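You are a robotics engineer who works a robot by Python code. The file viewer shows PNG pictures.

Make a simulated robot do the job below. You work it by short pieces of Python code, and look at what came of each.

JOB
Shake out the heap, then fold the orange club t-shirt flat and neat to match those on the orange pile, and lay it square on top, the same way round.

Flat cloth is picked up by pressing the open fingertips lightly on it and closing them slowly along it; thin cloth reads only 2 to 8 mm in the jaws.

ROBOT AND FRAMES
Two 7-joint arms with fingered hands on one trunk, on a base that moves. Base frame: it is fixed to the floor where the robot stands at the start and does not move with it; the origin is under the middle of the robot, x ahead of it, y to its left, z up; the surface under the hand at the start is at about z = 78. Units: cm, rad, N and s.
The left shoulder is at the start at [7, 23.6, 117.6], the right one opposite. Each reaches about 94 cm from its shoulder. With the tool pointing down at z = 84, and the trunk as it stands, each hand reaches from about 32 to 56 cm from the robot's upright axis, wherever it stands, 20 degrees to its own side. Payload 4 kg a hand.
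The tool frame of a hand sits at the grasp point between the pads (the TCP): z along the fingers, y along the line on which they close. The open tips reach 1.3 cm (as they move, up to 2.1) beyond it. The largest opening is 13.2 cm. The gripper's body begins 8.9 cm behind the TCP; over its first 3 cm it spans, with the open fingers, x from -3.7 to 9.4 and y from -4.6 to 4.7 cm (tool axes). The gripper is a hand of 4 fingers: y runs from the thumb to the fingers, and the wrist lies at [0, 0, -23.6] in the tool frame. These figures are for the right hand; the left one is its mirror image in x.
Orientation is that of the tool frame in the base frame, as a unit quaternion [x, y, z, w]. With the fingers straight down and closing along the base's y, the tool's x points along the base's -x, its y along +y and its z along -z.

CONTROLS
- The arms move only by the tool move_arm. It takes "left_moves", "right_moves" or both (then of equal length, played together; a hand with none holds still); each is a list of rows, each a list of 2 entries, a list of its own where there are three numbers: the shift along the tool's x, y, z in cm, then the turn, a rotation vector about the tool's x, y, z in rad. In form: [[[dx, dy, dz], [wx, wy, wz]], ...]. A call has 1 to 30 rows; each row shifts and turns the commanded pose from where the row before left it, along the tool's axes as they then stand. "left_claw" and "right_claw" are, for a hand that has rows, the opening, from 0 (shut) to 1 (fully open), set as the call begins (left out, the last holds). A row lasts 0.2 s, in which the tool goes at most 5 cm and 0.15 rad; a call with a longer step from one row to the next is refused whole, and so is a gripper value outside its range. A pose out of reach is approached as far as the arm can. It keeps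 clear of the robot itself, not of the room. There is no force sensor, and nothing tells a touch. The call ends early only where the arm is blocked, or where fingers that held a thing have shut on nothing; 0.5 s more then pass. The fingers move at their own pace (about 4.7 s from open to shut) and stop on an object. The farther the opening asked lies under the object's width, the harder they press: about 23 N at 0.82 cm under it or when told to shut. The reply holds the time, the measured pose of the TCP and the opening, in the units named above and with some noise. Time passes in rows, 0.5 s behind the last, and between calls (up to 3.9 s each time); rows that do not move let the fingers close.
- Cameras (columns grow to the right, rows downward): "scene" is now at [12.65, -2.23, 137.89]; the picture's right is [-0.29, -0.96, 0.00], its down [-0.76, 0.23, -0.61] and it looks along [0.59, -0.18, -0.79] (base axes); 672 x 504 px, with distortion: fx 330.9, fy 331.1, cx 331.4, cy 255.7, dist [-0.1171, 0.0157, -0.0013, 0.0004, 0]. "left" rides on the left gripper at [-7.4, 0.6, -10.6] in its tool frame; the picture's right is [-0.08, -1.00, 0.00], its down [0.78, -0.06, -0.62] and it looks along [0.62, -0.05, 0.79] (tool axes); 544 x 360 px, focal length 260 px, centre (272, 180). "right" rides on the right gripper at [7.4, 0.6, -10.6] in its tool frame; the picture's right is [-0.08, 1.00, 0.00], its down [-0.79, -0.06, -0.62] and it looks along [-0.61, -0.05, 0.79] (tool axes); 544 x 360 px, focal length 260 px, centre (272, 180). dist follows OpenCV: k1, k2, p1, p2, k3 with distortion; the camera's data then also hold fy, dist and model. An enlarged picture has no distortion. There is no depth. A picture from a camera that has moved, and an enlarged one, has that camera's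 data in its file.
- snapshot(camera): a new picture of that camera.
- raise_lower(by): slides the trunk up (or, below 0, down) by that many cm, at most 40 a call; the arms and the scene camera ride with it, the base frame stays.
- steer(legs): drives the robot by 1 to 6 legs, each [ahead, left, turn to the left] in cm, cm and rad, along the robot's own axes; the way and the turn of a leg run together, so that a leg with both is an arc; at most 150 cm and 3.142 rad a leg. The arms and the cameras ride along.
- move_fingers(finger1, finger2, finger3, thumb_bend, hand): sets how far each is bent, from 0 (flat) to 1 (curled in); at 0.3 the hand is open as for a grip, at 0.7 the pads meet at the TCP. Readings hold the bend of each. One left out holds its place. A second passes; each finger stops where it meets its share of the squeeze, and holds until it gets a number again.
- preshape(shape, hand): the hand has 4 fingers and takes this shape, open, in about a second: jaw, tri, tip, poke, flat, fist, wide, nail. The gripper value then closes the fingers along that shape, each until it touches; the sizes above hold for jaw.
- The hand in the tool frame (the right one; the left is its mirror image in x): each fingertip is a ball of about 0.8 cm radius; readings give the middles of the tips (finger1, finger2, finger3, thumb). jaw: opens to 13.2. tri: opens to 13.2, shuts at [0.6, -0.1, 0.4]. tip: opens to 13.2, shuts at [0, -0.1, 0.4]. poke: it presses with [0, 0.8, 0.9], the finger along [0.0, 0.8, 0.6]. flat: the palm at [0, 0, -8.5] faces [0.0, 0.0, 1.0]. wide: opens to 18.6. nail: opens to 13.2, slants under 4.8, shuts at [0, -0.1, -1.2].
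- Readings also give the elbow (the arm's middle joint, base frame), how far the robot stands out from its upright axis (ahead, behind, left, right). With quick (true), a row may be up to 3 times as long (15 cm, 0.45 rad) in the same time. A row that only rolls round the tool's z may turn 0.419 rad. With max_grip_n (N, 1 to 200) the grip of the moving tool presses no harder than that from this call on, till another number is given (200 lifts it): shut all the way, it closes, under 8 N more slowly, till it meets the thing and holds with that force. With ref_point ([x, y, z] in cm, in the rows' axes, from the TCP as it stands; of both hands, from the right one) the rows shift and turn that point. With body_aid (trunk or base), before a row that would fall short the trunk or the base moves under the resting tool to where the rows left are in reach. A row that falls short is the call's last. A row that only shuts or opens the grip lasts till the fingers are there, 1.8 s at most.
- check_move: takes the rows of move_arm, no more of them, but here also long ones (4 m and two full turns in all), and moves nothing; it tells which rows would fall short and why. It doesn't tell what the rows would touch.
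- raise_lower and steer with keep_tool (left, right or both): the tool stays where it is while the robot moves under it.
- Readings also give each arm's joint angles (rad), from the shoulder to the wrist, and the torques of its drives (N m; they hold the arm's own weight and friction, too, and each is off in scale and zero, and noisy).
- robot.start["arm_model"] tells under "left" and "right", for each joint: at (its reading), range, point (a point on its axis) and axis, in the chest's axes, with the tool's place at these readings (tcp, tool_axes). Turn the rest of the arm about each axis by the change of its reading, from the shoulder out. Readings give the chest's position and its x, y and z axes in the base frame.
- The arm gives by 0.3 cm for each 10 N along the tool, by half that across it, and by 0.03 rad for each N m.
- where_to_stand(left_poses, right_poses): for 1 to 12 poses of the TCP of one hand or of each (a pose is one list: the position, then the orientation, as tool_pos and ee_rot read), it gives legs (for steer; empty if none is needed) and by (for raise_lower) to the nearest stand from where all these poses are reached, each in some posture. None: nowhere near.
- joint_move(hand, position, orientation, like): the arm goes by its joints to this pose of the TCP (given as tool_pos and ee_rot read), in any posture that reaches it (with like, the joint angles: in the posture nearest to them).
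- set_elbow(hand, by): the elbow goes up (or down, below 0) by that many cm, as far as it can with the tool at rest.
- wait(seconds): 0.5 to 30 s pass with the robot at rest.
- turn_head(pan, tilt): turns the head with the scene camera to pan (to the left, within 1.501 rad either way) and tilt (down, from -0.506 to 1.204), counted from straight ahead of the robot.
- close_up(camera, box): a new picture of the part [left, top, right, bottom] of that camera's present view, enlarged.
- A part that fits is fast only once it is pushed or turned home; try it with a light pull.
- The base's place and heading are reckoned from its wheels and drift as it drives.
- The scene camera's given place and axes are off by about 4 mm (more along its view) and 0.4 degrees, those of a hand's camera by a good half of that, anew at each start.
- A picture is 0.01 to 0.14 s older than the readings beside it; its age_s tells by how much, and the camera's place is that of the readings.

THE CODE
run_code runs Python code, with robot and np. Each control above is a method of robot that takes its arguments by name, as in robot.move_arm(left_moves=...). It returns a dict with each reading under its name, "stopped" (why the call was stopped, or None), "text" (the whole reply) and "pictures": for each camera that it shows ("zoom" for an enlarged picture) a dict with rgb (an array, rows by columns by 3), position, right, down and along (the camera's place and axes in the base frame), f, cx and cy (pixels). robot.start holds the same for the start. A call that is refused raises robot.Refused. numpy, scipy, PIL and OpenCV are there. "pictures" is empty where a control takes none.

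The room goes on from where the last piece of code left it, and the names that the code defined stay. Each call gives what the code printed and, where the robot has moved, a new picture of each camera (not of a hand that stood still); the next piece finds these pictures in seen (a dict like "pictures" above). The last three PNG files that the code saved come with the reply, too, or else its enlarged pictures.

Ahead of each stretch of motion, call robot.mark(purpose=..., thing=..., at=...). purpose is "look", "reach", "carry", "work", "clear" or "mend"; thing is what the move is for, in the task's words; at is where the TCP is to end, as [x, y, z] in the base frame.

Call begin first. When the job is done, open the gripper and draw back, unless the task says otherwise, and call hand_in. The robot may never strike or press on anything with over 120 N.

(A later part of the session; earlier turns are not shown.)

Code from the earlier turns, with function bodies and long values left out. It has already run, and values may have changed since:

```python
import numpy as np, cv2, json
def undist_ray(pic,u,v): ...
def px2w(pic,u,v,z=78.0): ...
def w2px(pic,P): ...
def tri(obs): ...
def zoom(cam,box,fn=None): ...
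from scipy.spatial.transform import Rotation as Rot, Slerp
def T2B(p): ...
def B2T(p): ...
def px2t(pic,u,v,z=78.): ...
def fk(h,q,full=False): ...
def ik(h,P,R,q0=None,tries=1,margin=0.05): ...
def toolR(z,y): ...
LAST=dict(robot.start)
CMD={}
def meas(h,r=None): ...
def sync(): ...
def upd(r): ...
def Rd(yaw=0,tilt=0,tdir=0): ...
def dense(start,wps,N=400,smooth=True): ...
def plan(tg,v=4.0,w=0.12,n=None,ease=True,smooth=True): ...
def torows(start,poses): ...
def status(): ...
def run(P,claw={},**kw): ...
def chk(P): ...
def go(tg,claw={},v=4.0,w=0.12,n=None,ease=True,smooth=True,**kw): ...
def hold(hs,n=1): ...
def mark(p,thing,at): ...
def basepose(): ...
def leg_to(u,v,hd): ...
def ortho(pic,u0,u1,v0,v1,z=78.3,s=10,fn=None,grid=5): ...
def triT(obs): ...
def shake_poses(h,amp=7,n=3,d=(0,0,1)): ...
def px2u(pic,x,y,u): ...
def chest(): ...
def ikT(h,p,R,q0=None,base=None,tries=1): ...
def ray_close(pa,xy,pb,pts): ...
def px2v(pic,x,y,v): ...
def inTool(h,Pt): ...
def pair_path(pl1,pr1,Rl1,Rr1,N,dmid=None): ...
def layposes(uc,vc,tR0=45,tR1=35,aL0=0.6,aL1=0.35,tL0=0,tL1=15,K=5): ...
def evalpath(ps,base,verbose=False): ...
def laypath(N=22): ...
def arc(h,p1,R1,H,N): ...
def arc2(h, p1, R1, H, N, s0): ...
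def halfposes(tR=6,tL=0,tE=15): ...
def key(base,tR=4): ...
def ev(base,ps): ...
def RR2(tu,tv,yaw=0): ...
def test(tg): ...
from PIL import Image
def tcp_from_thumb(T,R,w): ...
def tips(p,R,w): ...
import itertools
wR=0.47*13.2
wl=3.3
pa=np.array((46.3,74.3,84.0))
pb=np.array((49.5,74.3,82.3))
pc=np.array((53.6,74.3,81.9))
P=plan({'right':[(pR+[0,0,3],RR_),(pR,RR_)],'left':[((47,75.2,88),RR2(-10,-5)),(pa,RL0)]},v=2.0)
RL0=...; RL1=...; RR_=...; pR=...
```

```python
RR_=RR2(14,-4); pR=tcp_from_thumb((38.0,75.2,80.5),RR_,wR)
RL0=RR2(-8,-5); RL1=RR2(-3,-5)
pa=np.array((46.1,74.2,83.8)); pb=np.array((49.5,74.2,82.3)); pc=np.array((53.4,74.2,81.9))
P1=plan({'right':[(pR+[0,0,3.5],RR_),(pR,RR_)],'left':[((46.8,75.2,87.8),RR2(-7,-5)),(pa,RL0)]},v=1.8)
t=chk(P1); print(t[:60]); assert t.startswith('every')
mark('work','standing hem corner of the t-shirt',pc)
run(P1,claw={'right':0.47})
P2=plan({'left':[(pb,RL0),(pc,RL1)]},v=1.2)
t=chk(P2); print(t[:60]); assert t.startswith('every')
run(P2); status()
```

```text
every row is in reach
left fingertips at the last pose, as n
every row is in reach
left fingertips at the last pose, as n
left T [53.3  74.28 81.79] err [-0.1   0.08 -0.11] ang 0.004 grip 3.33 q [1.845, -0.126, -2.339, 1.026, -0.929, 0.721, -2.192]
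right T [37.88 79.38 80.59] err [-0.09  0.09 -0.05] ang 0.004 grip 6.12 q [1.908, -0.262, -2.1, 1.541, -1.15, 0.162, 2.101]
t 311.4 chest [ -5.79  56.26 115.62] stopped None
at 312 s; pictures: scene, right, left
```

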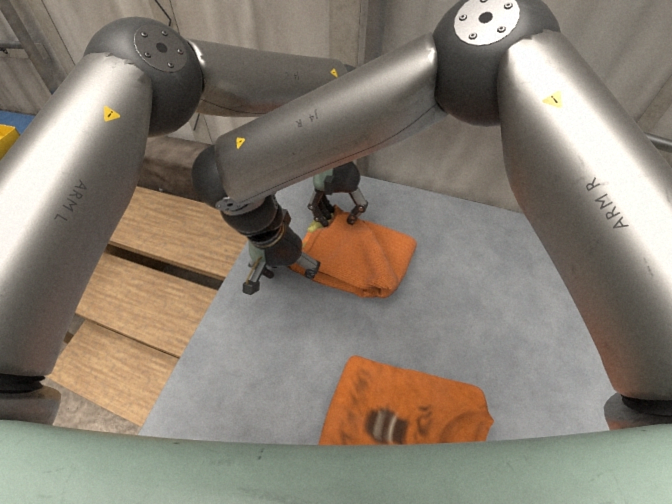

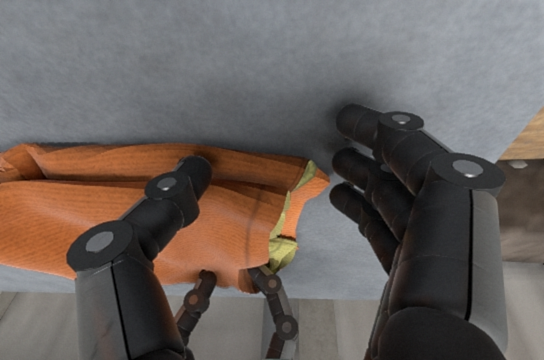

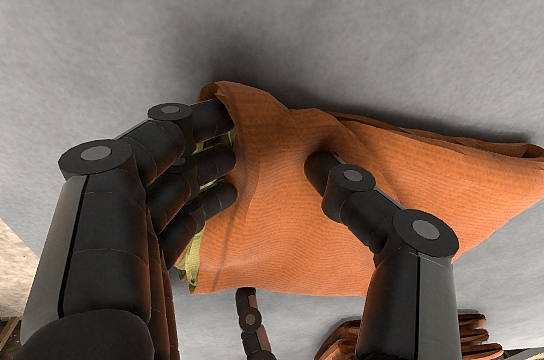

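```python
Zs=zoom('scene',[270,190,430,310],'/tmp/zs.png')
Zl=zoom('left',[130,60,544,320],'/tmp/zl.png')
Zr=zoom('right',[0,110,380,330],'/tmp/zr.png')
for fn in ('zl','zr'):
    im=Image.open(f'/tmp/{fn}.png'); im.resize((im.width*2,im.height*2),Image.LANCZOS).save(f'/tmp/{fn}.png')
im=Image.open('/tmp/zs.png'); im.resize((im.width*2,im.height*2),Image.LANCZOS).save('/tmp/zs.png')
```

```text
at 312 s; pictures: zl.png, zr.png, zs.png
```

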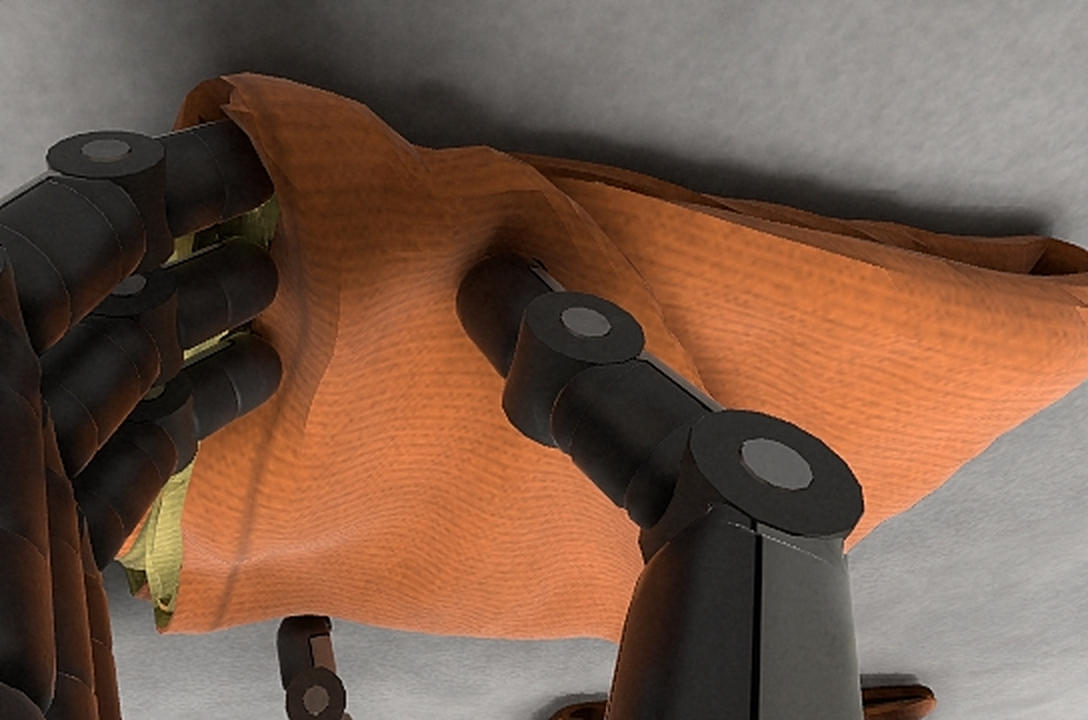

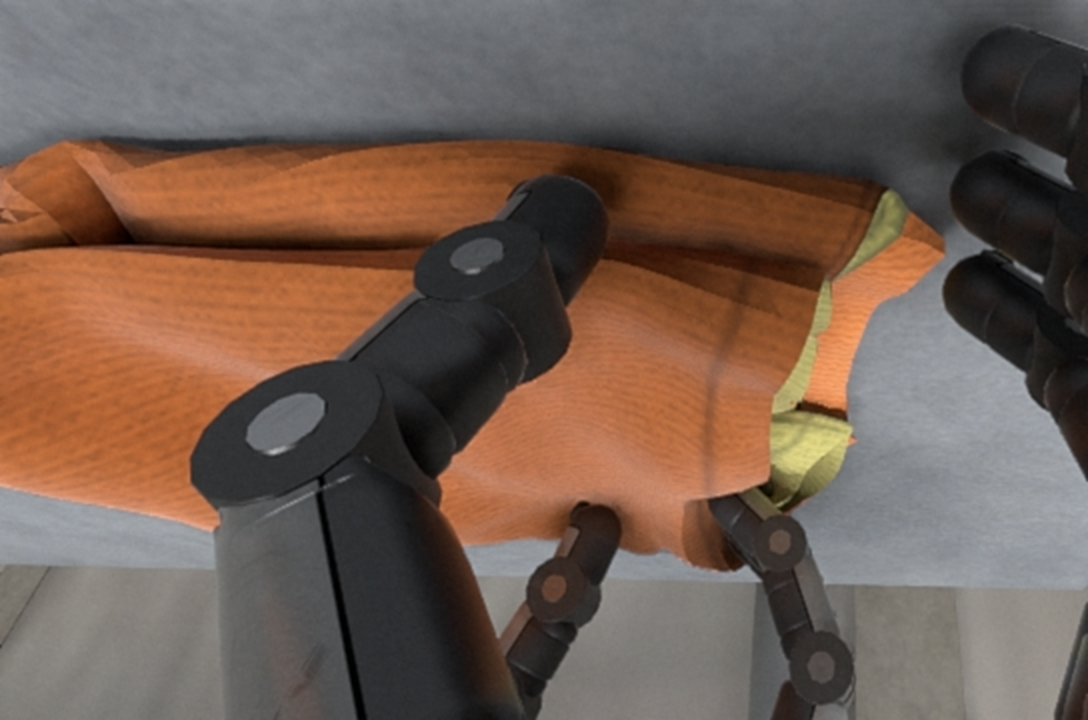

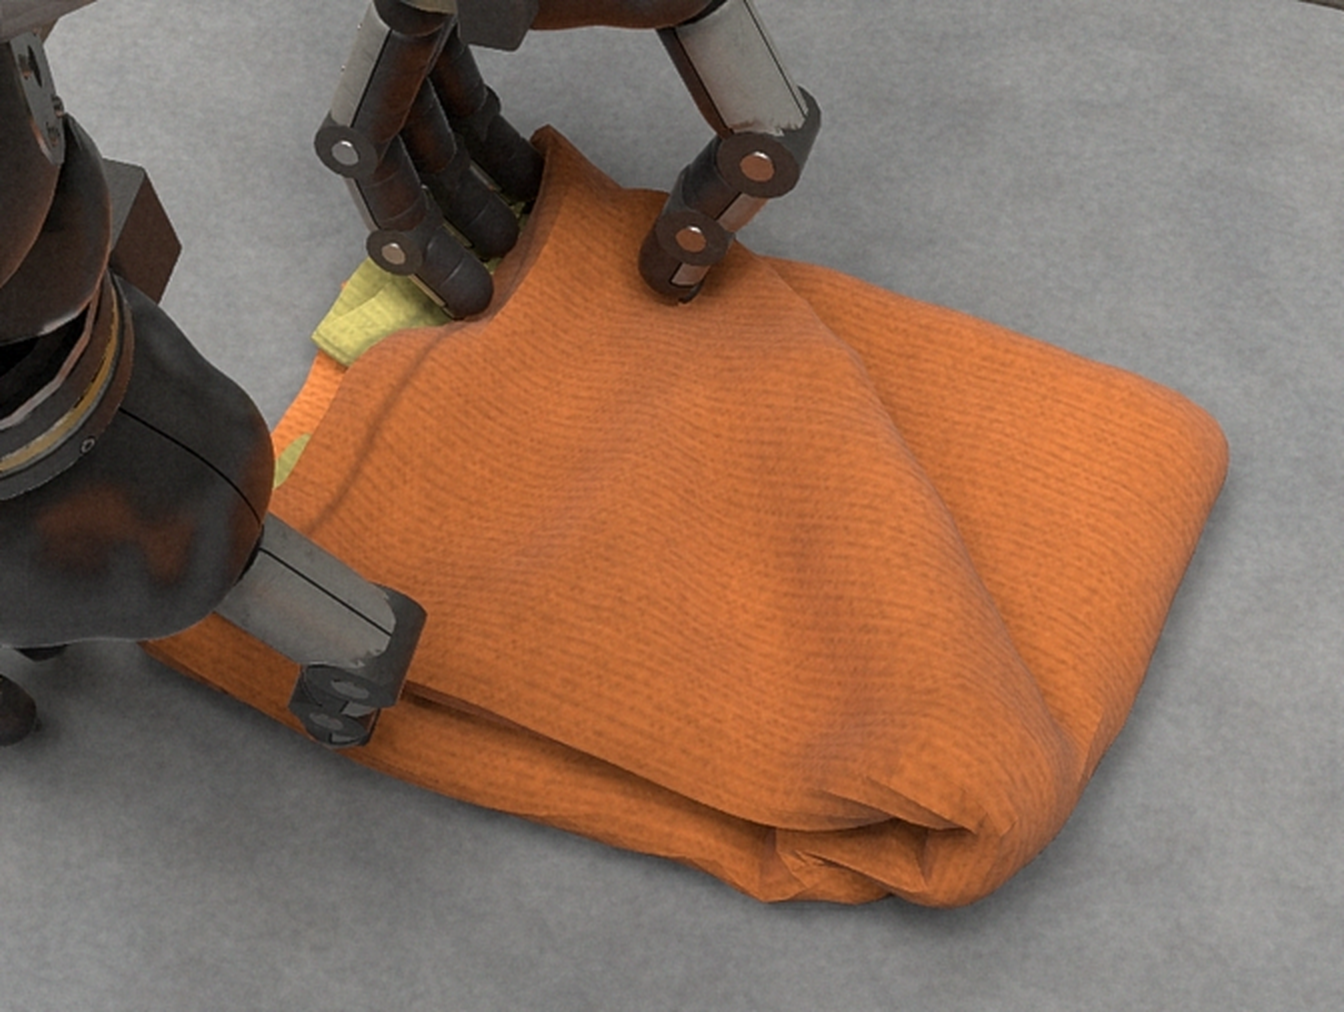

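```python
def S(x,y,z): return np.round(px2t(Zs,x/2,y/2,z),1)
def L(x,y,z): return np.round(px2t(Zl,x/2,y/2,z),1)
def Rr(x,y,z): return np.round(px2t(Zr,x/2,y/2,z),1)
print('far hem corner',triT([(Zs,546/2,127/2),(Zl,228/2,85/2)]),L(225,72,81.5))
print('far edge top',L(420,148,81),L(550,175,80.7),L(760,235,80.3),L(1040,272,80))
print('far edge bottom',L(600,160,79.5),L(800,205,79.5),L(1050,238,79.5))
print('near hem corner',triT([(Zr,820/2,287/2),(Zl,163/2,632/2)]))
print('near edge top',triT([(Zs,410/2,682/2),(Zr,600/2,258/2)]),Rr(600,258,80.3),Rr(300,262,80.5),Rr(50,250,80.5),S(600,745,80.5),S(800,828,80.5))
print('near edge bottom',Rr(890,183,79),Rr(540,142,79),Rr(70,142,79),S(150,648,79),S(450,795,79),S(765,900,79),S(950,905,79))
print('collar tip',Rr(945,247,78.5),Rr(853,440,78.5),S(343,285,78.5))
print('fold',S(1060,830,79),S(1130,690,79),S(1225,450,79.3))
```

```text
far hem corner (array([56.9 , 76.46, 80.85]), array([0.36, 0.36])) [57.3 76.8 81.5]
far edge top [56.  73.6 81. ] [55.4 71.  80.7] [53.9 65.9 80.3] [52.9 58.  80. ]
far edge bottom [55.1 69.6 79.5] [54.2 64.7 79.5] [53.6 57.8 79.5]
near hem corner (array([39.3 , 79.9 , 81.37]), array([0.11, 0.11]))
near edge top (array([40.52, 74.57, 78.95]), array([0.79, 0.79])) [39.8 75.6 80.3] [39.5 69.4 80.5] [38.9 64.2 80.5] [38.6 68.8 80.5] [37.9 63.8 80.5]
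near edge bottom [39.2 81.4 79. ] [37.8 74.7 79. ] [37.4 65.1 79. ] [38.7 80.4 79. ] [37. 72. 79.] [36.7 64.2 79. ] [37.9 60.1 79. ]
collar tip [42.  82.7 78.5] [52.9 80.5 78.5] [51.6 80.2 78.5]
fold [40.7 58.1 79. ] [45.1 57.2 79. ] [52.9 56.3 79.3]
at 312 s; pictures: none, as the robot has not moved
```

```python
def RY(tu,tv,yaw): return Rot.from_euler('z',yaw,degrees=True).as_matrix()@RR2(tu,tv)
wP=0.47*13.2
for tuR,tvR,tuL,tvL in [(7,-6,-2,-16),(9,-6,-2,-14),(10,-6,0,-12),(12,-6,0,-12),(7,-3,0,-16),(10,-8,0,-18),(12,-8,-2,-16)]:
    Ra=RY(tuR,tvR,-12); Rb=RY(tuL,tvL,-12)
    a=tcp_from_thumb((40.4,76.4,80.5),Ra,wP); b=tcp_from_thumb((52.6,73.9,81),Rb,wP)
    a2=tcp_from_thumb((40.4,76.4,80.5),Ra,1.5); b2=tcp_from_thumb((52.6,73.9,81),Rb,1.5)
    print((tuR,tvR,tuL,tvL),test({'right':[(a+[0,0,3.5],Ra),(a,Ra),(a2,Ra),(a2+[0,0,5],Ra)],'left':[(b+[0,0,3.5],Rb),(b,Rb),(b2,Rb),(b2+[0,0,5],Rb)]})[:150])
```

```text
(7, -6, -2, -16) left hand would fall short: row 2 (row 2: the arm would meet the other arm; short by 1.3 cm and 0.0 rad; another posture of the arm reaches the last p
(9, -6, -2, -14) left hand would fall short: row 2, 3 (row 2: the arm would meet the other arm; short by 2.2 cm and 0.0 rad; another posture of the arm reaches the las
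(10, -6, 0, -12) left hand would fall short: row 2 (row 2: the arm would meet the other arm; short by 1.3 cm and 0.0 rad; another posture of the arm reaches the last p
(12, -6, 0, -12) left hand would fall short: row 2 (row 2: the arm would meet the other arm; short by 1.3 cm and 0.0 rad; another posture of the arm reaches the last p
(7, -3, 0, -16) left hand would fall short: row 2, 3 (row 2: the arm would meet the other arm; short by 1.2 cm and 0.0 rad; another posture of the arm reaches the las
(10, -8, 0, -18) left hand would fall short: row 2, 3 (row 2: the arm would meet the other arm; short by 2.2 cm and 0.0 rad; another posture of the arm reaches the las
(12, -8, -2, -16) left hand would fall short: row 2, 3 (row 2: the arm would meet the other arm; short by 2.3 cm and 0.0 rad; another posture of the arm reaches the las
at 312 s; pictures: scene
```

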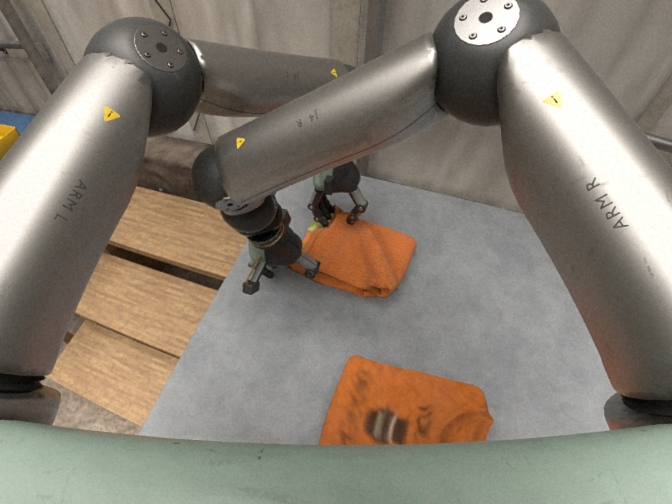

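```python
print({k:B2T(LAST[k]) for k in LAST if 'elbow' in k})
ok=[]
for yR,tuR,tvR,yL,tuL,tvL in itertools.product((-12,5),(8,12,16),(-2,-7),(-12,),(4,-2),(-14,-20)):
    Ra=RY(tuR,tvR,yR); Rb=RY(tuL,tvL,yL)
    a=tcp_from_thumb((40.4,76.4,80.5),Ra,wP); b=tcp_from_thumb((52.8,74.2,81),Rb,wP*0.9)
    a2=tcp_from_thumb((40.4,76.4,80.5),Ra,1.5); b2=tcp_from_thumb((52.8,74.2,81),Rb,1.5)
    t=test({'right':[(a+[0,0,2],Ra),(a,Ra),(a2,Ra),(a2+[0,0,5],Ra)],'left':[(b+[0,0,3.5],Rb),(b,Rb),(b2,Rb),(b2+[0,0,5],Rb)]})
    print((yR,tuR,tvR,yL,tuL,tvL),t[:100])
```

```text
{'left_elbow': array([ 26.95,  84.97, 122.81]), 'right_elbow': array([ 34.13,  56.79, 124.99])}
(-12, 8, -2, -12, 4, -14) left hand would fall short: row 2, 3 (row 2: the arm would meet the other arm; short by 1.0 cm and 0
(-12, 8, -2, -12, 4, -20) right hand would fall short: row 1 (row 1: the arm would meet the other arm; short by 3.8 cm and 0.2
(-12, 8, -2, -12, -2, -14) left hand would fall short: row 2, 3 (row 2: the arm would meet the other arm; short by 2.3 cm and 0
(-12, 8, -2, -12, -2, -20) left hand would fall short: row 2 (row 2: the arm would meet the other arm; short by 2.5 cm and 0.0 
(-12, 8, -7, -12, 4, -14) left hand would fall short: row 2 (row 2: the arm would meet the other arm; short by 1.3 cm and 0.0 
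(-12, 8, -7, -12, 4, -20) left hand would fall short: row 2 (row 2: the arm would meet the other arm; short by 2.5 cm and 0.0 
(-12, 8, -7, -12, -2, -14) left hand would fall short: row 2, 3 (row 2: the arm would meet the other arm; short by 2.3 cm and 0
(-12, 8, -7, -12, -2, -20) left hand would fall short: row 2, 3 (row 2: the arm would meet the other arm; short by 2.3 cm and 0
(-12, 12, -2, -12, 4, -14) every row is in reach
(-12, 12, -2, -12, 4, -20) left hand would fall short: row 1 (row 1: the arm would meet the other arm; short by 2.1 cm and 0.19
(-12, 12, -2, -12, -2, -14) left hand would fall short: row 2 (row 2: the arm would meet the other arm; short by 1.3 cm and 0.0 
(-12, 12, -2, -12, -2, -20) left hand would fall short: row 2 (row 2: the arm would meet the other arm; short by 2.3 cm and 0.0 
(-12, 12, -7, -12, 4, -14) left hand would fall short: row 1 (row 1: the arm would meet the other arm; short by 1.5 cm and 0.10
(-12, 12, -7, -12, 4, -20) right hand would fall short: row 2 (row 2: the arm would meet the robot's body; short by 1.1 cm and 
(-12, 12, -7, -12, -2, -14) left hand would fall short: row 2, 3 (row 2: the arm would meet the other arm; short by 2.3 cm and 0
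(-12, 12, -7, -12, -2, -20) left hand would fall short: row 2 (row 2: the arm would meet the other arm; short by 2.5 cm and 0.0 
(-12, 16, -2, -12, 4, -14) left hand would fall short: row 2 (row 2: the arm would meet the other arm; short by 1.9 cm and 0.0 
(-12, 16, -2, -12, 4, -20) every row is in reach
(-12, 16, -2, -12, -2, -14) left hand would fall short: row 2 (row 2: the arm would meet the other arm; short by 1.9 cm and 0.0 
(-12, 16, -2, -12, -2, -20) left hand would fall short: row 2 (row 2: the arm would meet the other arm; short by 2.3 cm and 0.0 
(-12, 16, -7, -12, 4, -14) left hand would fall short: row 2 (row 2: the arm would meet the other arm; short by 2.3 cm and 0.0 
(-12, 16, -7, -12, 4, -20) left hand would fall short: row 2 (row 2: the arm would meet the other arm; short by 2.0 cm and 0.0 
(-12, 16, -7, -12, -2, -14) left hand would fall short: row 2, 3, 4 (row 2: the arm would meet the other arm; short by 2.8 cm an
(-12, 16, -7, -12, -2, -20) left hand would fall short: row 2, 3, 4 (row 2: the arm would meet the other arm; short by 2.3 cm an
(5, 8, -2, -12, 4, -14) every row is in reach
(5, 8, -2, -12, 4, -20) every row is in reach
(5, 8, -2, -12, -2, -14) left hand would fall short: row 2, 3 (row 2: the arm would meet the other arm; short by 1.2 cm and 0
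(5, 8, -2, -12, -2, -20) left hand would fall short: row 2 (row 2: the arm would meet the other arm; short by 2.6 cm and 0.0 
(5, 8, -7, -12, 4, -14) every row is in reach
(5, 8, -7, -12, 4, -20) every row is in reach
(5, 8, -7, -12, -2, -14) left hand would fall short: row 2, 3 (row 2: the arm would meet the other arm; short by 2.9 cm and 0
(5, 8, -7, -12, -2, -20) left hand would fall short: row 2, 3, 4 (row 2: the arm would meet the other arm; short by 2.9 cm an
(5, 12, -2, -12, 4, -14) every row is in reach
(5, 12, -2, -12, 4, -20) every row is in reach
(5, 12, -2, -12, -2, -14) left hand would fall short: row 2, 4 (row 2: the arm would meet the other arm; short by 2.3 cm and 0
(5, 12, -2, -12, -2, -20) every row is in reach
(5, 12, -7, -12, 4, -14) left hand would fall short: row 2, 3, 4 (row 2: the arm would meet the other arm; short by 2.0 cm an
(5, 12, -7, -12, 4, -20) left hand would fall short: row 2 (row 2: the arm would meet the other arm; short by 1.5 cm and 0.0 
(5, 12, -7, -12, -2, -14) every row is in reach
(5, 12, -7, -12, -2, -20) every row is in reach
(5, 16, -2, -12, 4, -14) every row is in reach
(5, 16, -2, -12, 4, -20) every row is in reach
(5, 16, -2, -12, -2, -14) every row is in reach
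(5, 16, -2, -12, -2, -20) every row is in reach
(5, 16, -7, -12, 4, -14) every row is in reach
(5, 16, -7, -12, 4, -20) every row is in reach
(5, 16, -7, -12, -2, -14) every row is in reach
(5, 16, -7, -12, -2, -20) left hand would fall short: row 2 (row 2: the arm would meet the other arm; short by 2.3 cm and 0.0
at 312 s; pictures: scene
```

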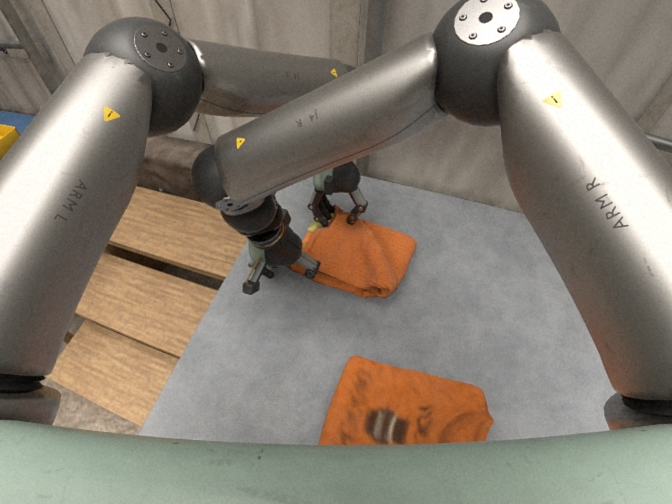

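```python
pl,Rl=CMD['left']; pr,Rr_=CMD['right']
Rr1=RY(14,-4,0)
P=plan({'right':[(pr+[0,0,2.5],Rr1),(pr+[0,0.3,3.5],Rr1)],'left':[(pl+[-0.5,0.05,0],Rl),(pl+[-2.7,0.4,-0.1],RR2(-1,-5))]},v=1.0)
t=chk(P); print(len(P['left']),t[:200]); assert t.startswith('every')
mark('mend','far hem corner of the t-shirt',P['left'][-1][0])
run(P); status()
Zs=zoom('scene',[270,190,430,310],'/tmp/zs.png')
Zl=zoom('left',[130,60,544,320],'/tmp/zl.png')
Zr=zoom('right',[0,70,380,330],'/tmp/zr.png')
def big(*fns):
    for fn in fns:
        im=Image.open(f'/tmp/{fn}.png'); im.resize((im.width*2,im.height*2),Image.LANCZOS).save(f'/tmp/{fn}.png')
big('zl','zr','zs')
```

```text
7 every row is in reach
left fingertips at the last pose, as now bent (base frame): [[78.8, 50.4, 80.9], [76.6, 50.0, 80.9], [74.3, 49.4, 81.0], [77.7, 45.0, 81.5]]
right fingertips at the last pose, as
left T [50.63 74.72 81.74] err [-0.07  0.12 -0.06] ang 0.001 grip 3.26 q [1.951, -0.049, -2.4, 1.299, -0.735, 0.627, -2.002]
right T [37.91 79.7  84.1 ] err [-0.06  0.1  -0.04] ang 0.003 grip 6.12 q [2.098, -0.312, -2.19, 1.593, -0.988, 0.325, 2.185]
t 315.0 chest [ -5.8   56.25 115.69] stopped None
at 315 s; pictures: scene, right, left, zl.png, zr.png, zs.png
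```

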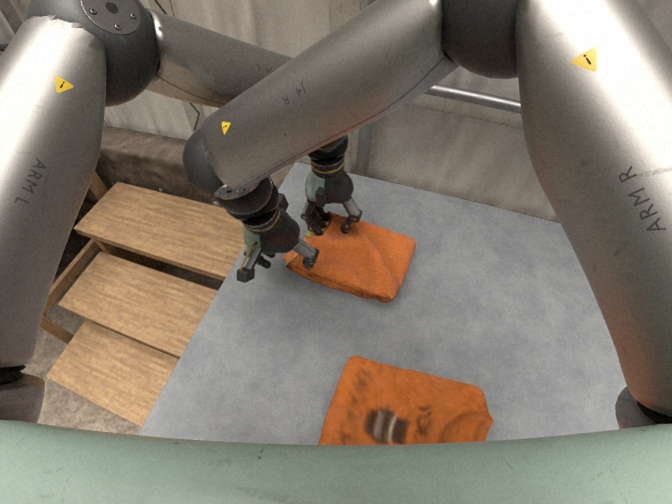

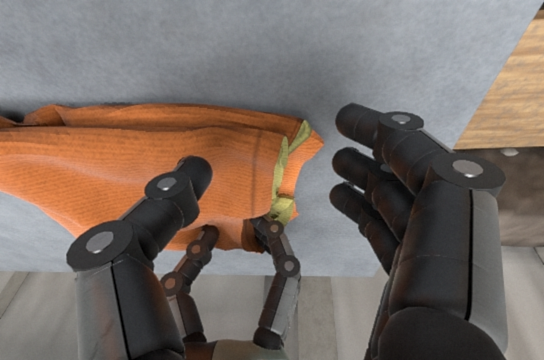

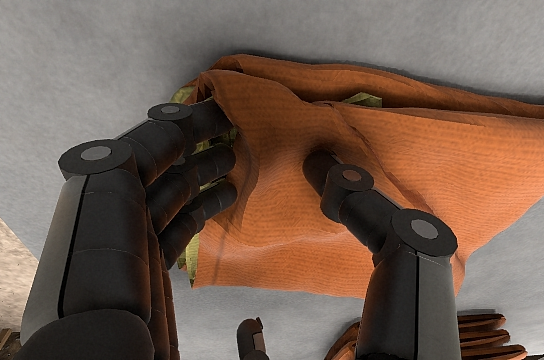

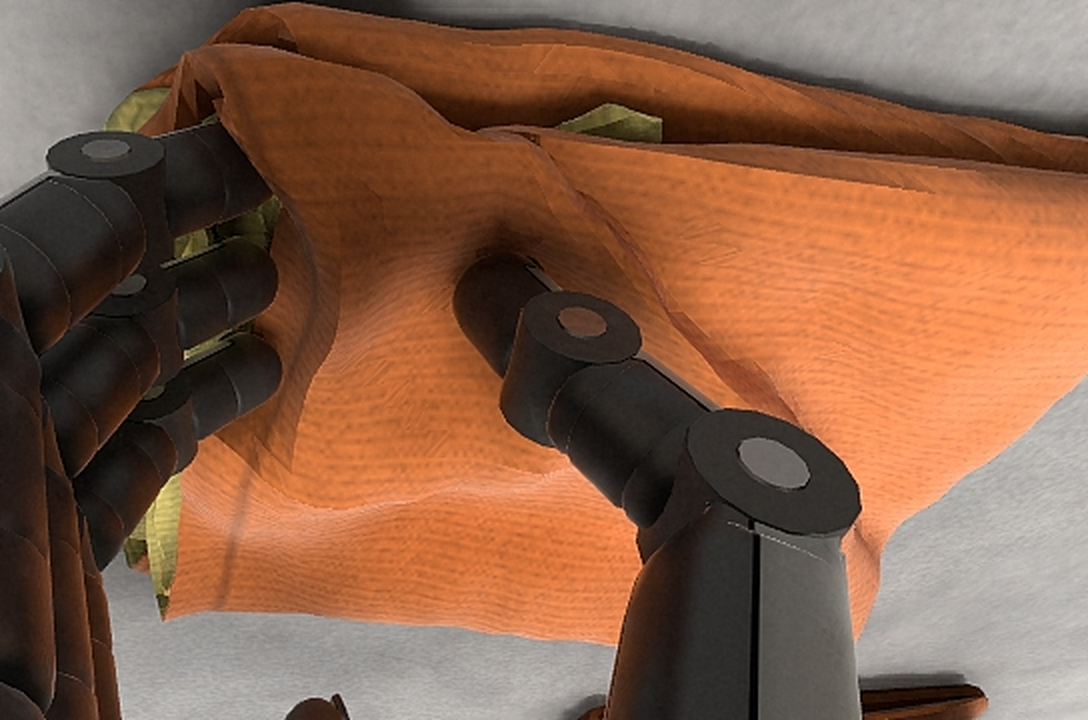

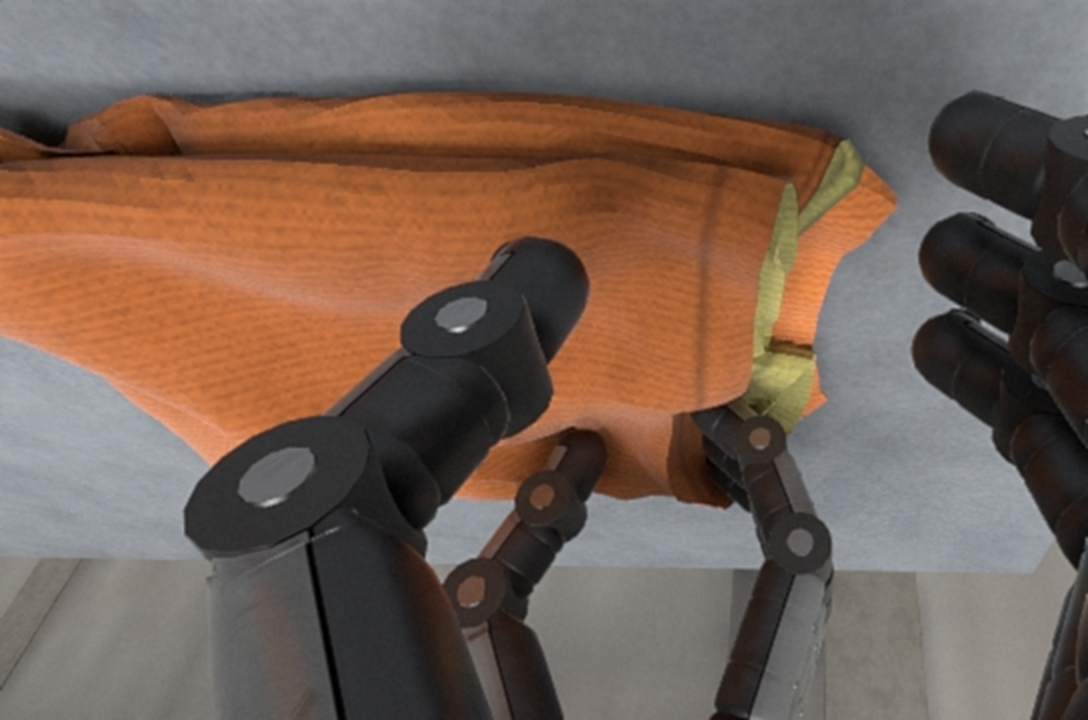

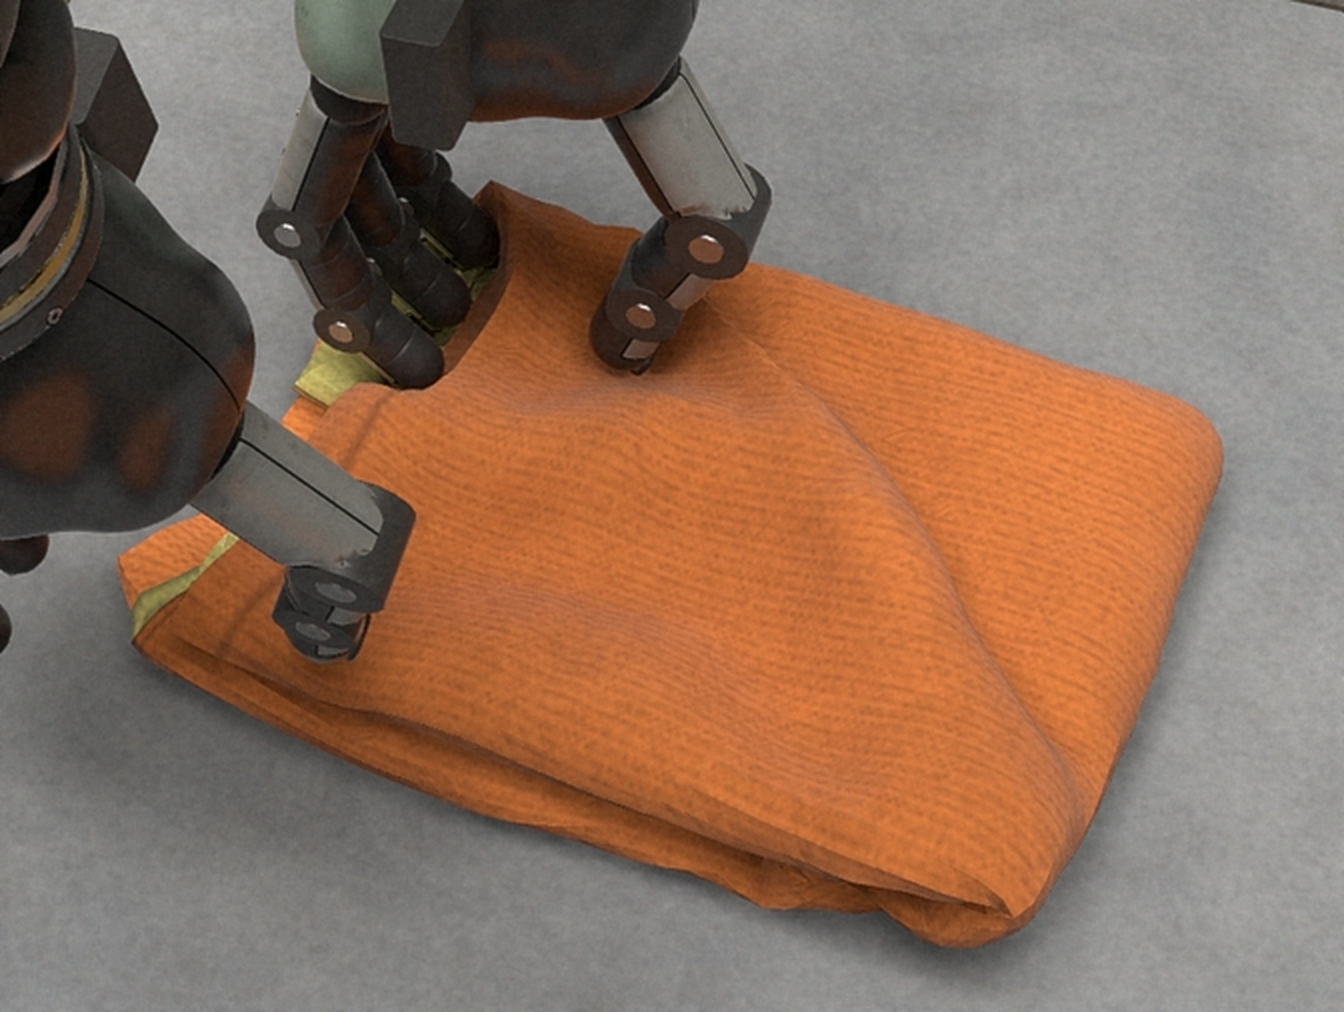

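```python
print('far hem corner',triT([(Zs,490/2,182/2),(Zl,200/2,50/2)]),L(200,48,81.3))
print('far edge top',L(400,85,81),L(540,135,80.7),L(800,148,80.3),L(1040,172,80))
print('far edge bottom',L(280,5,79.7),L(560,30,79.7),L(800,82,79.7),L(1050,135,79.5), 'yellow',L(110,110,79.5))
print('near hem corner',triT([(Zr,792/2,185/2),(Zl,165/2,618/2)]))
print('near edge top',Rr(590,160,80.5),Rr(300,165,80.5),Rr(50,162,80.5),S(330,705,80.5),S(600,795,80.5),S(800,860,80.5))
print('near edge bottom',Rr(845,138,79),Rr(450,93,79),Rr(145,95,79),S(135,642,79),S(450,805,79),S(765,908,79),S(970,945,79))
print('collar tip',triT([(Zr,897/2,205/2),(Zs,118/2,560/2)]),Rr(897,205,78.4),Rr(827,400,78.4),S(320,338,78.5))
print('fold',S(1060,870,79),S(1140,690,79),S(1222,450,79.3))
```

```text
far hem corner (array([54.7 , 77.34, 80.66]), array([0.35, 0.35])) [54.9 77.6 81.3]
far edge top [54.4 74.5 81. ] [53.5 71.8 80.7] [53.3 66.5 80.3] [52.9 60.5 80. ]
far edge bottom [55.1 76.5 79.7] [55.  71.6 79.7] [54.3 66.6 79.7] [53.5 60.3 79.5] yellow [53.1 79.5 79.5]
near hem corner (array([38.57, 80.07, 81.35]), array([0.2, 0.2]))
near edge top [38.5 75.8 80.5] [38.3 69.  80.5] [37.9 63.1 80.5] [37.7 75.2 80.5] [37.3 68.4 80.5] [37.1 63.6 80.5]
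near edge bottom [39.4 81.5 79. ] [37.6 72.5 79. ] [37.3 65.1 79. ] [38.7 80.9 79. ] [36.8 72.  79. ] [36.5 64.1 79. ] [37.1 59.4 79. ]
collar tip (array([41.08, 82.51, 79.18]), array([0.35, 0.35])) [42.2 82.9 78.4] [52.6 80.9 78.4] [49.7 80.2 78.5]
fold [39.6 57.8 79. ] [45.2 57.  79. ] [52.9 56.4 79.3]
at 315 s; pictures: none, as the robot has not moved
```

```python
TR=np.array((40.2,76.4,80.4)); TL=np.array((52.3,73.9,80.9))
wR=0.48*13.2; wL=0.46*13.2
for yR,tuR,tvR,yL,tuL,tvL in [(3,8,-7,-14,3,-12),(3,8,-7,-14,4,-16),(3,6,-7,-14,4,-16),(6,8,-7,-14,3,-12),(6,10,-7,-14,3,-12),(6,10,-7,-14,0,-12),(3,10,-7,-14,2,-10),(8,7,-7,-10,3,-12),(3,12,-7,-14,2,-12)]:
    Ra=RY(tuR,tvR,yR); Rb=RY(tuL,tvL,yL); Ra2=RY(tuR,tvR-4,yR); Rb2=RY(tuL,tvL-5,yL)
    a=tcp_from_thumb(TR,Ra,wR); b=tcp_from_thumb(TL,Rb,wL)
    a2=tcp_from_thumb(TR,Ra2,1.5); b2=tcp_from_thumb(TL,Rb2,1.5)
    t=test({'right':[(CMD['right'][0],Ra),(a+[0,0,3.3],Ra),(a,Ra),(a2,Ra2),(a2+[0,0,5],Ra2)],'left':[((50.9,76.2,82.5),RY(0,-8,-4)),(b+[0,0,3.3],Rb),(b,Rb),(b2,Rb2),(b2+[0,0,5],Rb2)]})
    print((yR,tuR,tvR,yL,tuL,tvL),t[:100])
```

```text
(3, 8, -7, -14, 3, -12) left hand would fall short: row 3, 4, 5 (row 3: the arm would meet the other arm; short by 0.4 cm an
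(3, 8, -7, -14, 4, -16) right hand would fall short: row 1 (row 1: the arm would meet the other arm; short by 0.0 cm and 0.0
(3, 6, -7, -14, 4, -16) left hand would fall short: row 3, 4, 5 (row 3: the arm would meet the other arm; short by 0.6 cm an
(6, 8, -7, -14, 3, -12) right hand would fall short: row 1 (row 1: the arm would meet the other arm; short by 0.0 cm and 0.1
(6, 10, -7, -14, 3, -12) every row is in reach
(6, 10, -7, -14, 0, -12) every row is in reach
(3, 10, -7, -14, 2, -10) left hand would fall short: row 5 (row 5: the arm would meet the other arm; short by 4.1 cm and 0.0 
(8, 7, -7, -10, 3, -12) left hand would fall short: row 2 (row 2: the arm would meet the other arm; short by 2.1 cm and 0.10
(3, 12, -7, -14, 2, -12) every row is in reach
at 315 s; pictures: scene
```

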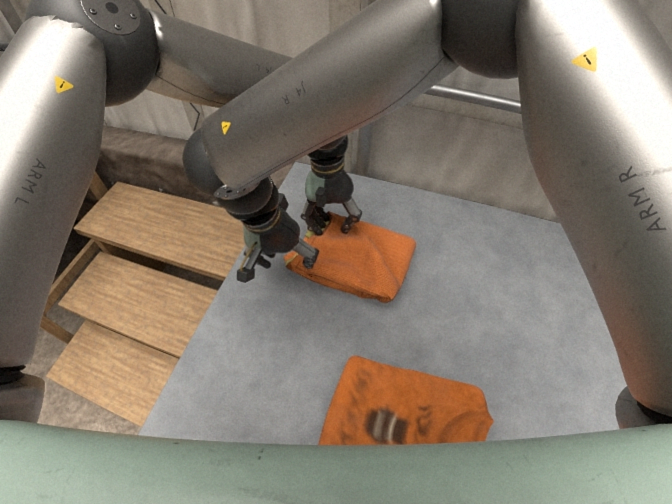

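```python
Ra=RY(10.5,-7,6); Rb=RY(1,-12,-14)
a=tcp_from_thumb(TR,Ra,wR); b=tcp_from_thumb(TL,Rb,wL)
print(tips(a,Ra,wR),tips(b,Rb,wL))
P=plan({'right':[(CMD['right'][0]+[0.2,0.1,0],RY(13.5,-4.5,1)),(a+[0,0,2.6],Ra)],'left':[((50.8,76.3,82.7),RY(-1,-7,-2)),(b+[0,0,2.8],Rb)]},v=1.0,w=0.06)
t=chk(P); print(len(P['left']),t[:200]); assert t.startswith('every')
mark('reach','shoulder corners of the folded t-shirt',b)
run(P,claw={'left':0.46,'right':0.48}); status()
Zs=zoom('scene',[270,190,430,310],'/tmp/zs.png')
Zl=zoom('left',[100,40,500,300],'/tmp/zl.png')
Zr=zoom('right',[60,60,440,310],'/tmp/zr.png')
big('zl','zr','zs')
```

```text
[array([37.3 , 84.16, 78.95]), array([39.55, 84.39, 79.37]), array([41.8 , 84.63, 79.79]), array([40.2, 76.4, 80.4])] [array([51.94, 81.86, 79.16]), array([54.18, 81.3 , 79.2 ]), array([56.41, 80.74, 79.24]), array([52.3, 73.9, 80.9])]
8 every row is in reach
left fingertips at the last pose, as now bent (base frame): [[81.3, 53.5, 82.2], [79.0, 53.6, 82.1], [76.7, 53.6, 82.1], [78.9, 48.6, 83.3]]
right fingertips at the last pose, as
left T [53.17 77.9  83.13] err [-0.11  0.11 -0.15] ang 0.009 grip 5.98 q [1.88, 0.031, -2.347, 1.126, -0.799, 0.747, -2.436]
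right T [39.77 80.62 82.95] err [-0.01  0.08  0.03] ang 0.004 grip 6.26 q [2.04, -0.346, -2.243, 1.44, -0.99, 0.422, 1.981]
t 316.9 chest [ -5.77  56.27 115.74] stopped None
at 317 s; pictures: scene, right, left, zl.png, zr.png, zs.png
```

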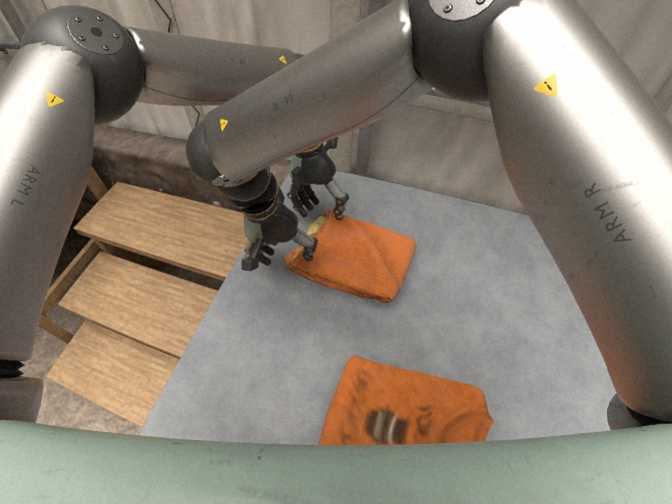

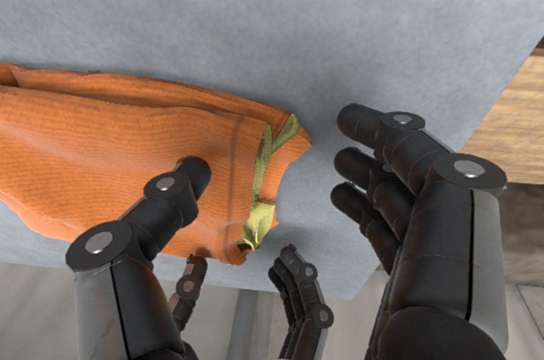

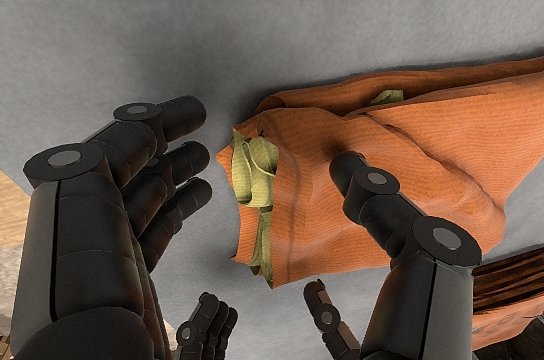

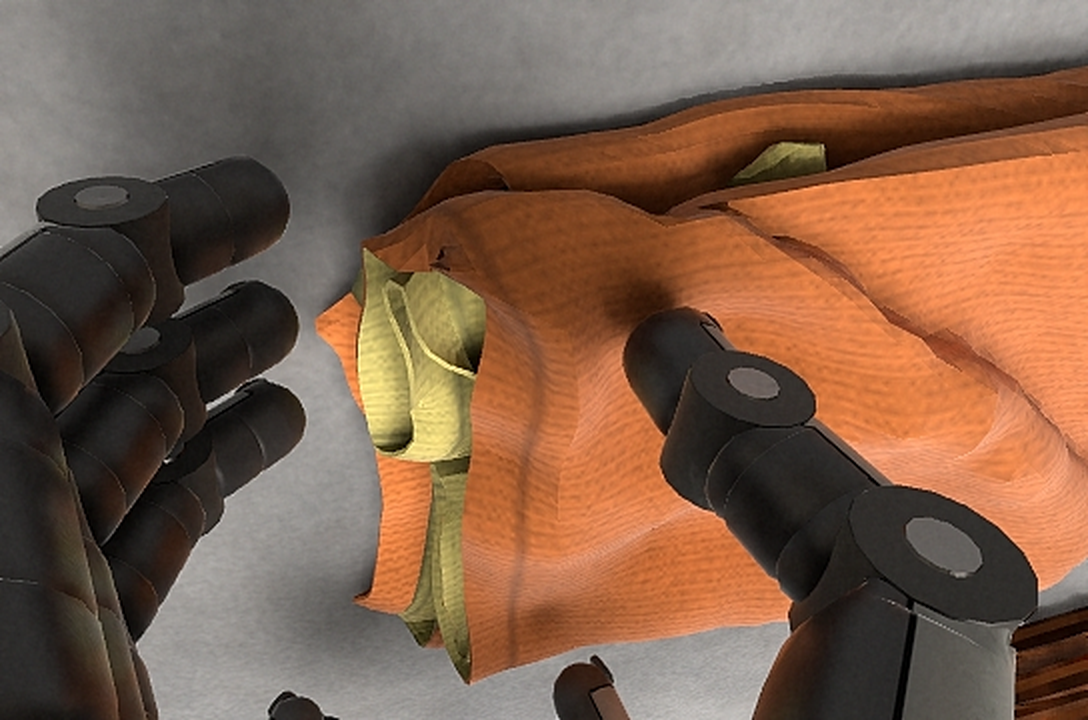

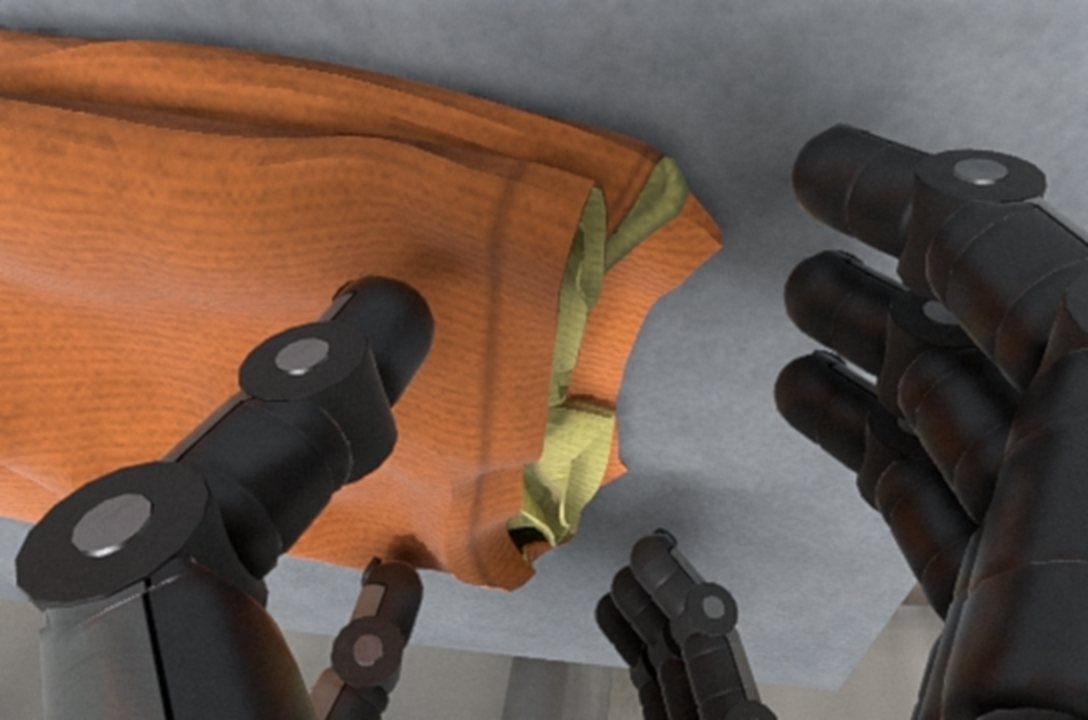

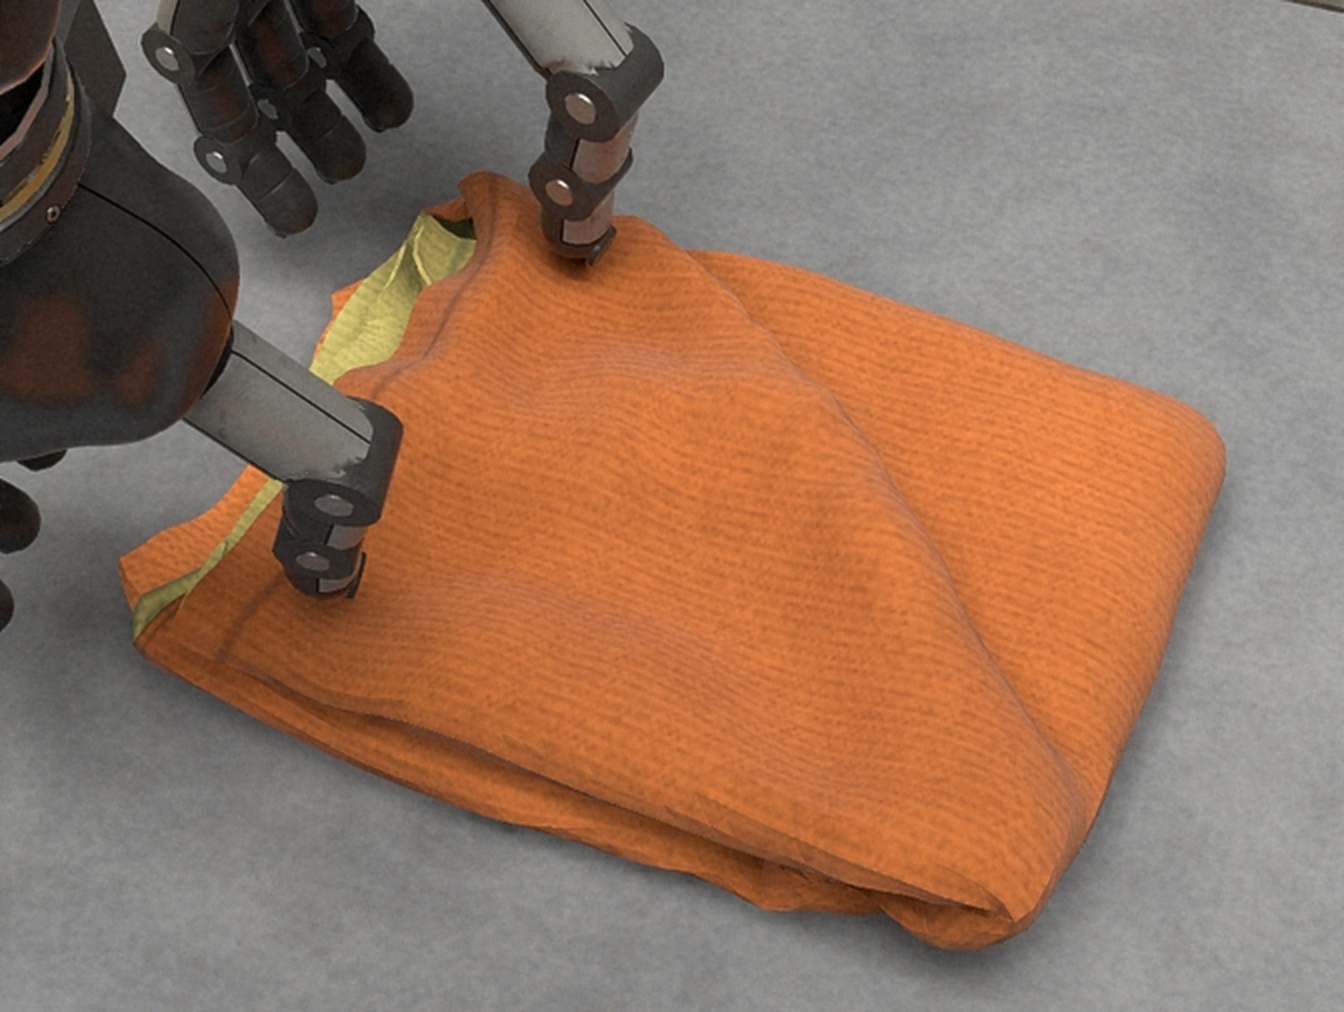

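```python
print('L collar',L(316,322,78.8),triT([(Zl,316/2,322/2),(Zs,332/2,292/2),(Zr,627/2,470/2)]))
print('L shoulder',L(455,160,79.7),L(405,222,79.5),'hem low',L(363,247,80.5),triT([(Zl,363/2,247/2),(Zs,420/2,213/2)]),'hem top',triT([(Zl,432/2,262/2),(Zs,460/2,183/2)]))
print('R collar',Rr(722,243,78.4),triT([(Zr,722/2,243/2),(Zs,118/2,558/2),(Zl,353/2,600/2)]))
print('R shoulder',Rr(668,156,79),triT([(Zr,668/2,156/2),(Zs,135/2,640/2)]),'hem',triT([(Zr,597/2,186/2),(Zl,470/2,683/2)]))
from PIL import ImageDraw
def draw(Z,fn,pts,col='cyan',sc=2):
    im=Image.fromarray(Z['rgb']); im=im.resize((im.width*sc,im.height*sc),Image.LANCZOS); d=ImageDraw.Draw(im)
    for p in pts:
        x,y=w2px(Z,np.array([T2B(p)]))[0]*sc; d.ellipse([x-5,y-5,x+5,y+5],outline=col,width=2)
    im.save(fn)
def foot(p,R,w): return [t-[0,0,0.8] for t in tips(p,R,w)]
Ra2=RY(10.5,-11,6); Rb2=RY(1,-17,-14)
a2=tcp_from_thumb(TR,Ra2,1.5); b2=tcp_from_thumb(TL,Rb2,1.5)
draw(Zl,'/tmp/zl.png',foot(b,Rb,wL)+foot(b2,Rb2,1.5)); draw(Zr,'/tmp/zr.png',foot(a,Ra,wR)+foot(a2,Ra2,1.5))
print(tips(a2,Ra2,1.5),tips(b2,Rb2,1.5))
```

```text
L collar [51.8 80.9 78.8] (array([51.69, 80.76, 78.6 ]), array([0.15, 0.39, 0.29]))
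L shoulder [55.3 77.  79.7] [54.1 78.3 79.5] hem low [54.3 79.3 80.5] (array([53.93, 79.03, 79.62]), array([0.27, 0.27])) hem top (array([54.01, 77.81, 81.12]), array([0.21, 0.21]))
R collar [42.1 82.8 78.4] (array([41.32, 82.64, 78.97]), array([0.26, 0.36, 0.16]))
R shoulder [39.4 81.4 79. ] (array([39.59, 81.32, 78.27]), array([0.29, 0.29])) hem (array([38.5 , 79.99, 81.36]), array([0.22, 0.22]))
[array([37.74, 79.34, 79.3 ]), array([39.99, 79.57, 79.72]), array([42.24, 79.81, 80.14]), array([40.2, 76.4, 80.4])] [array([50.83, 77.45, 79.83]), array([53.06, 76.89, 79.87]), array([55.29, 76.33, 79.91]), array([52.3, 73.9, 80.9])]
at 317 s; pictures: zl.png, zr.png
```

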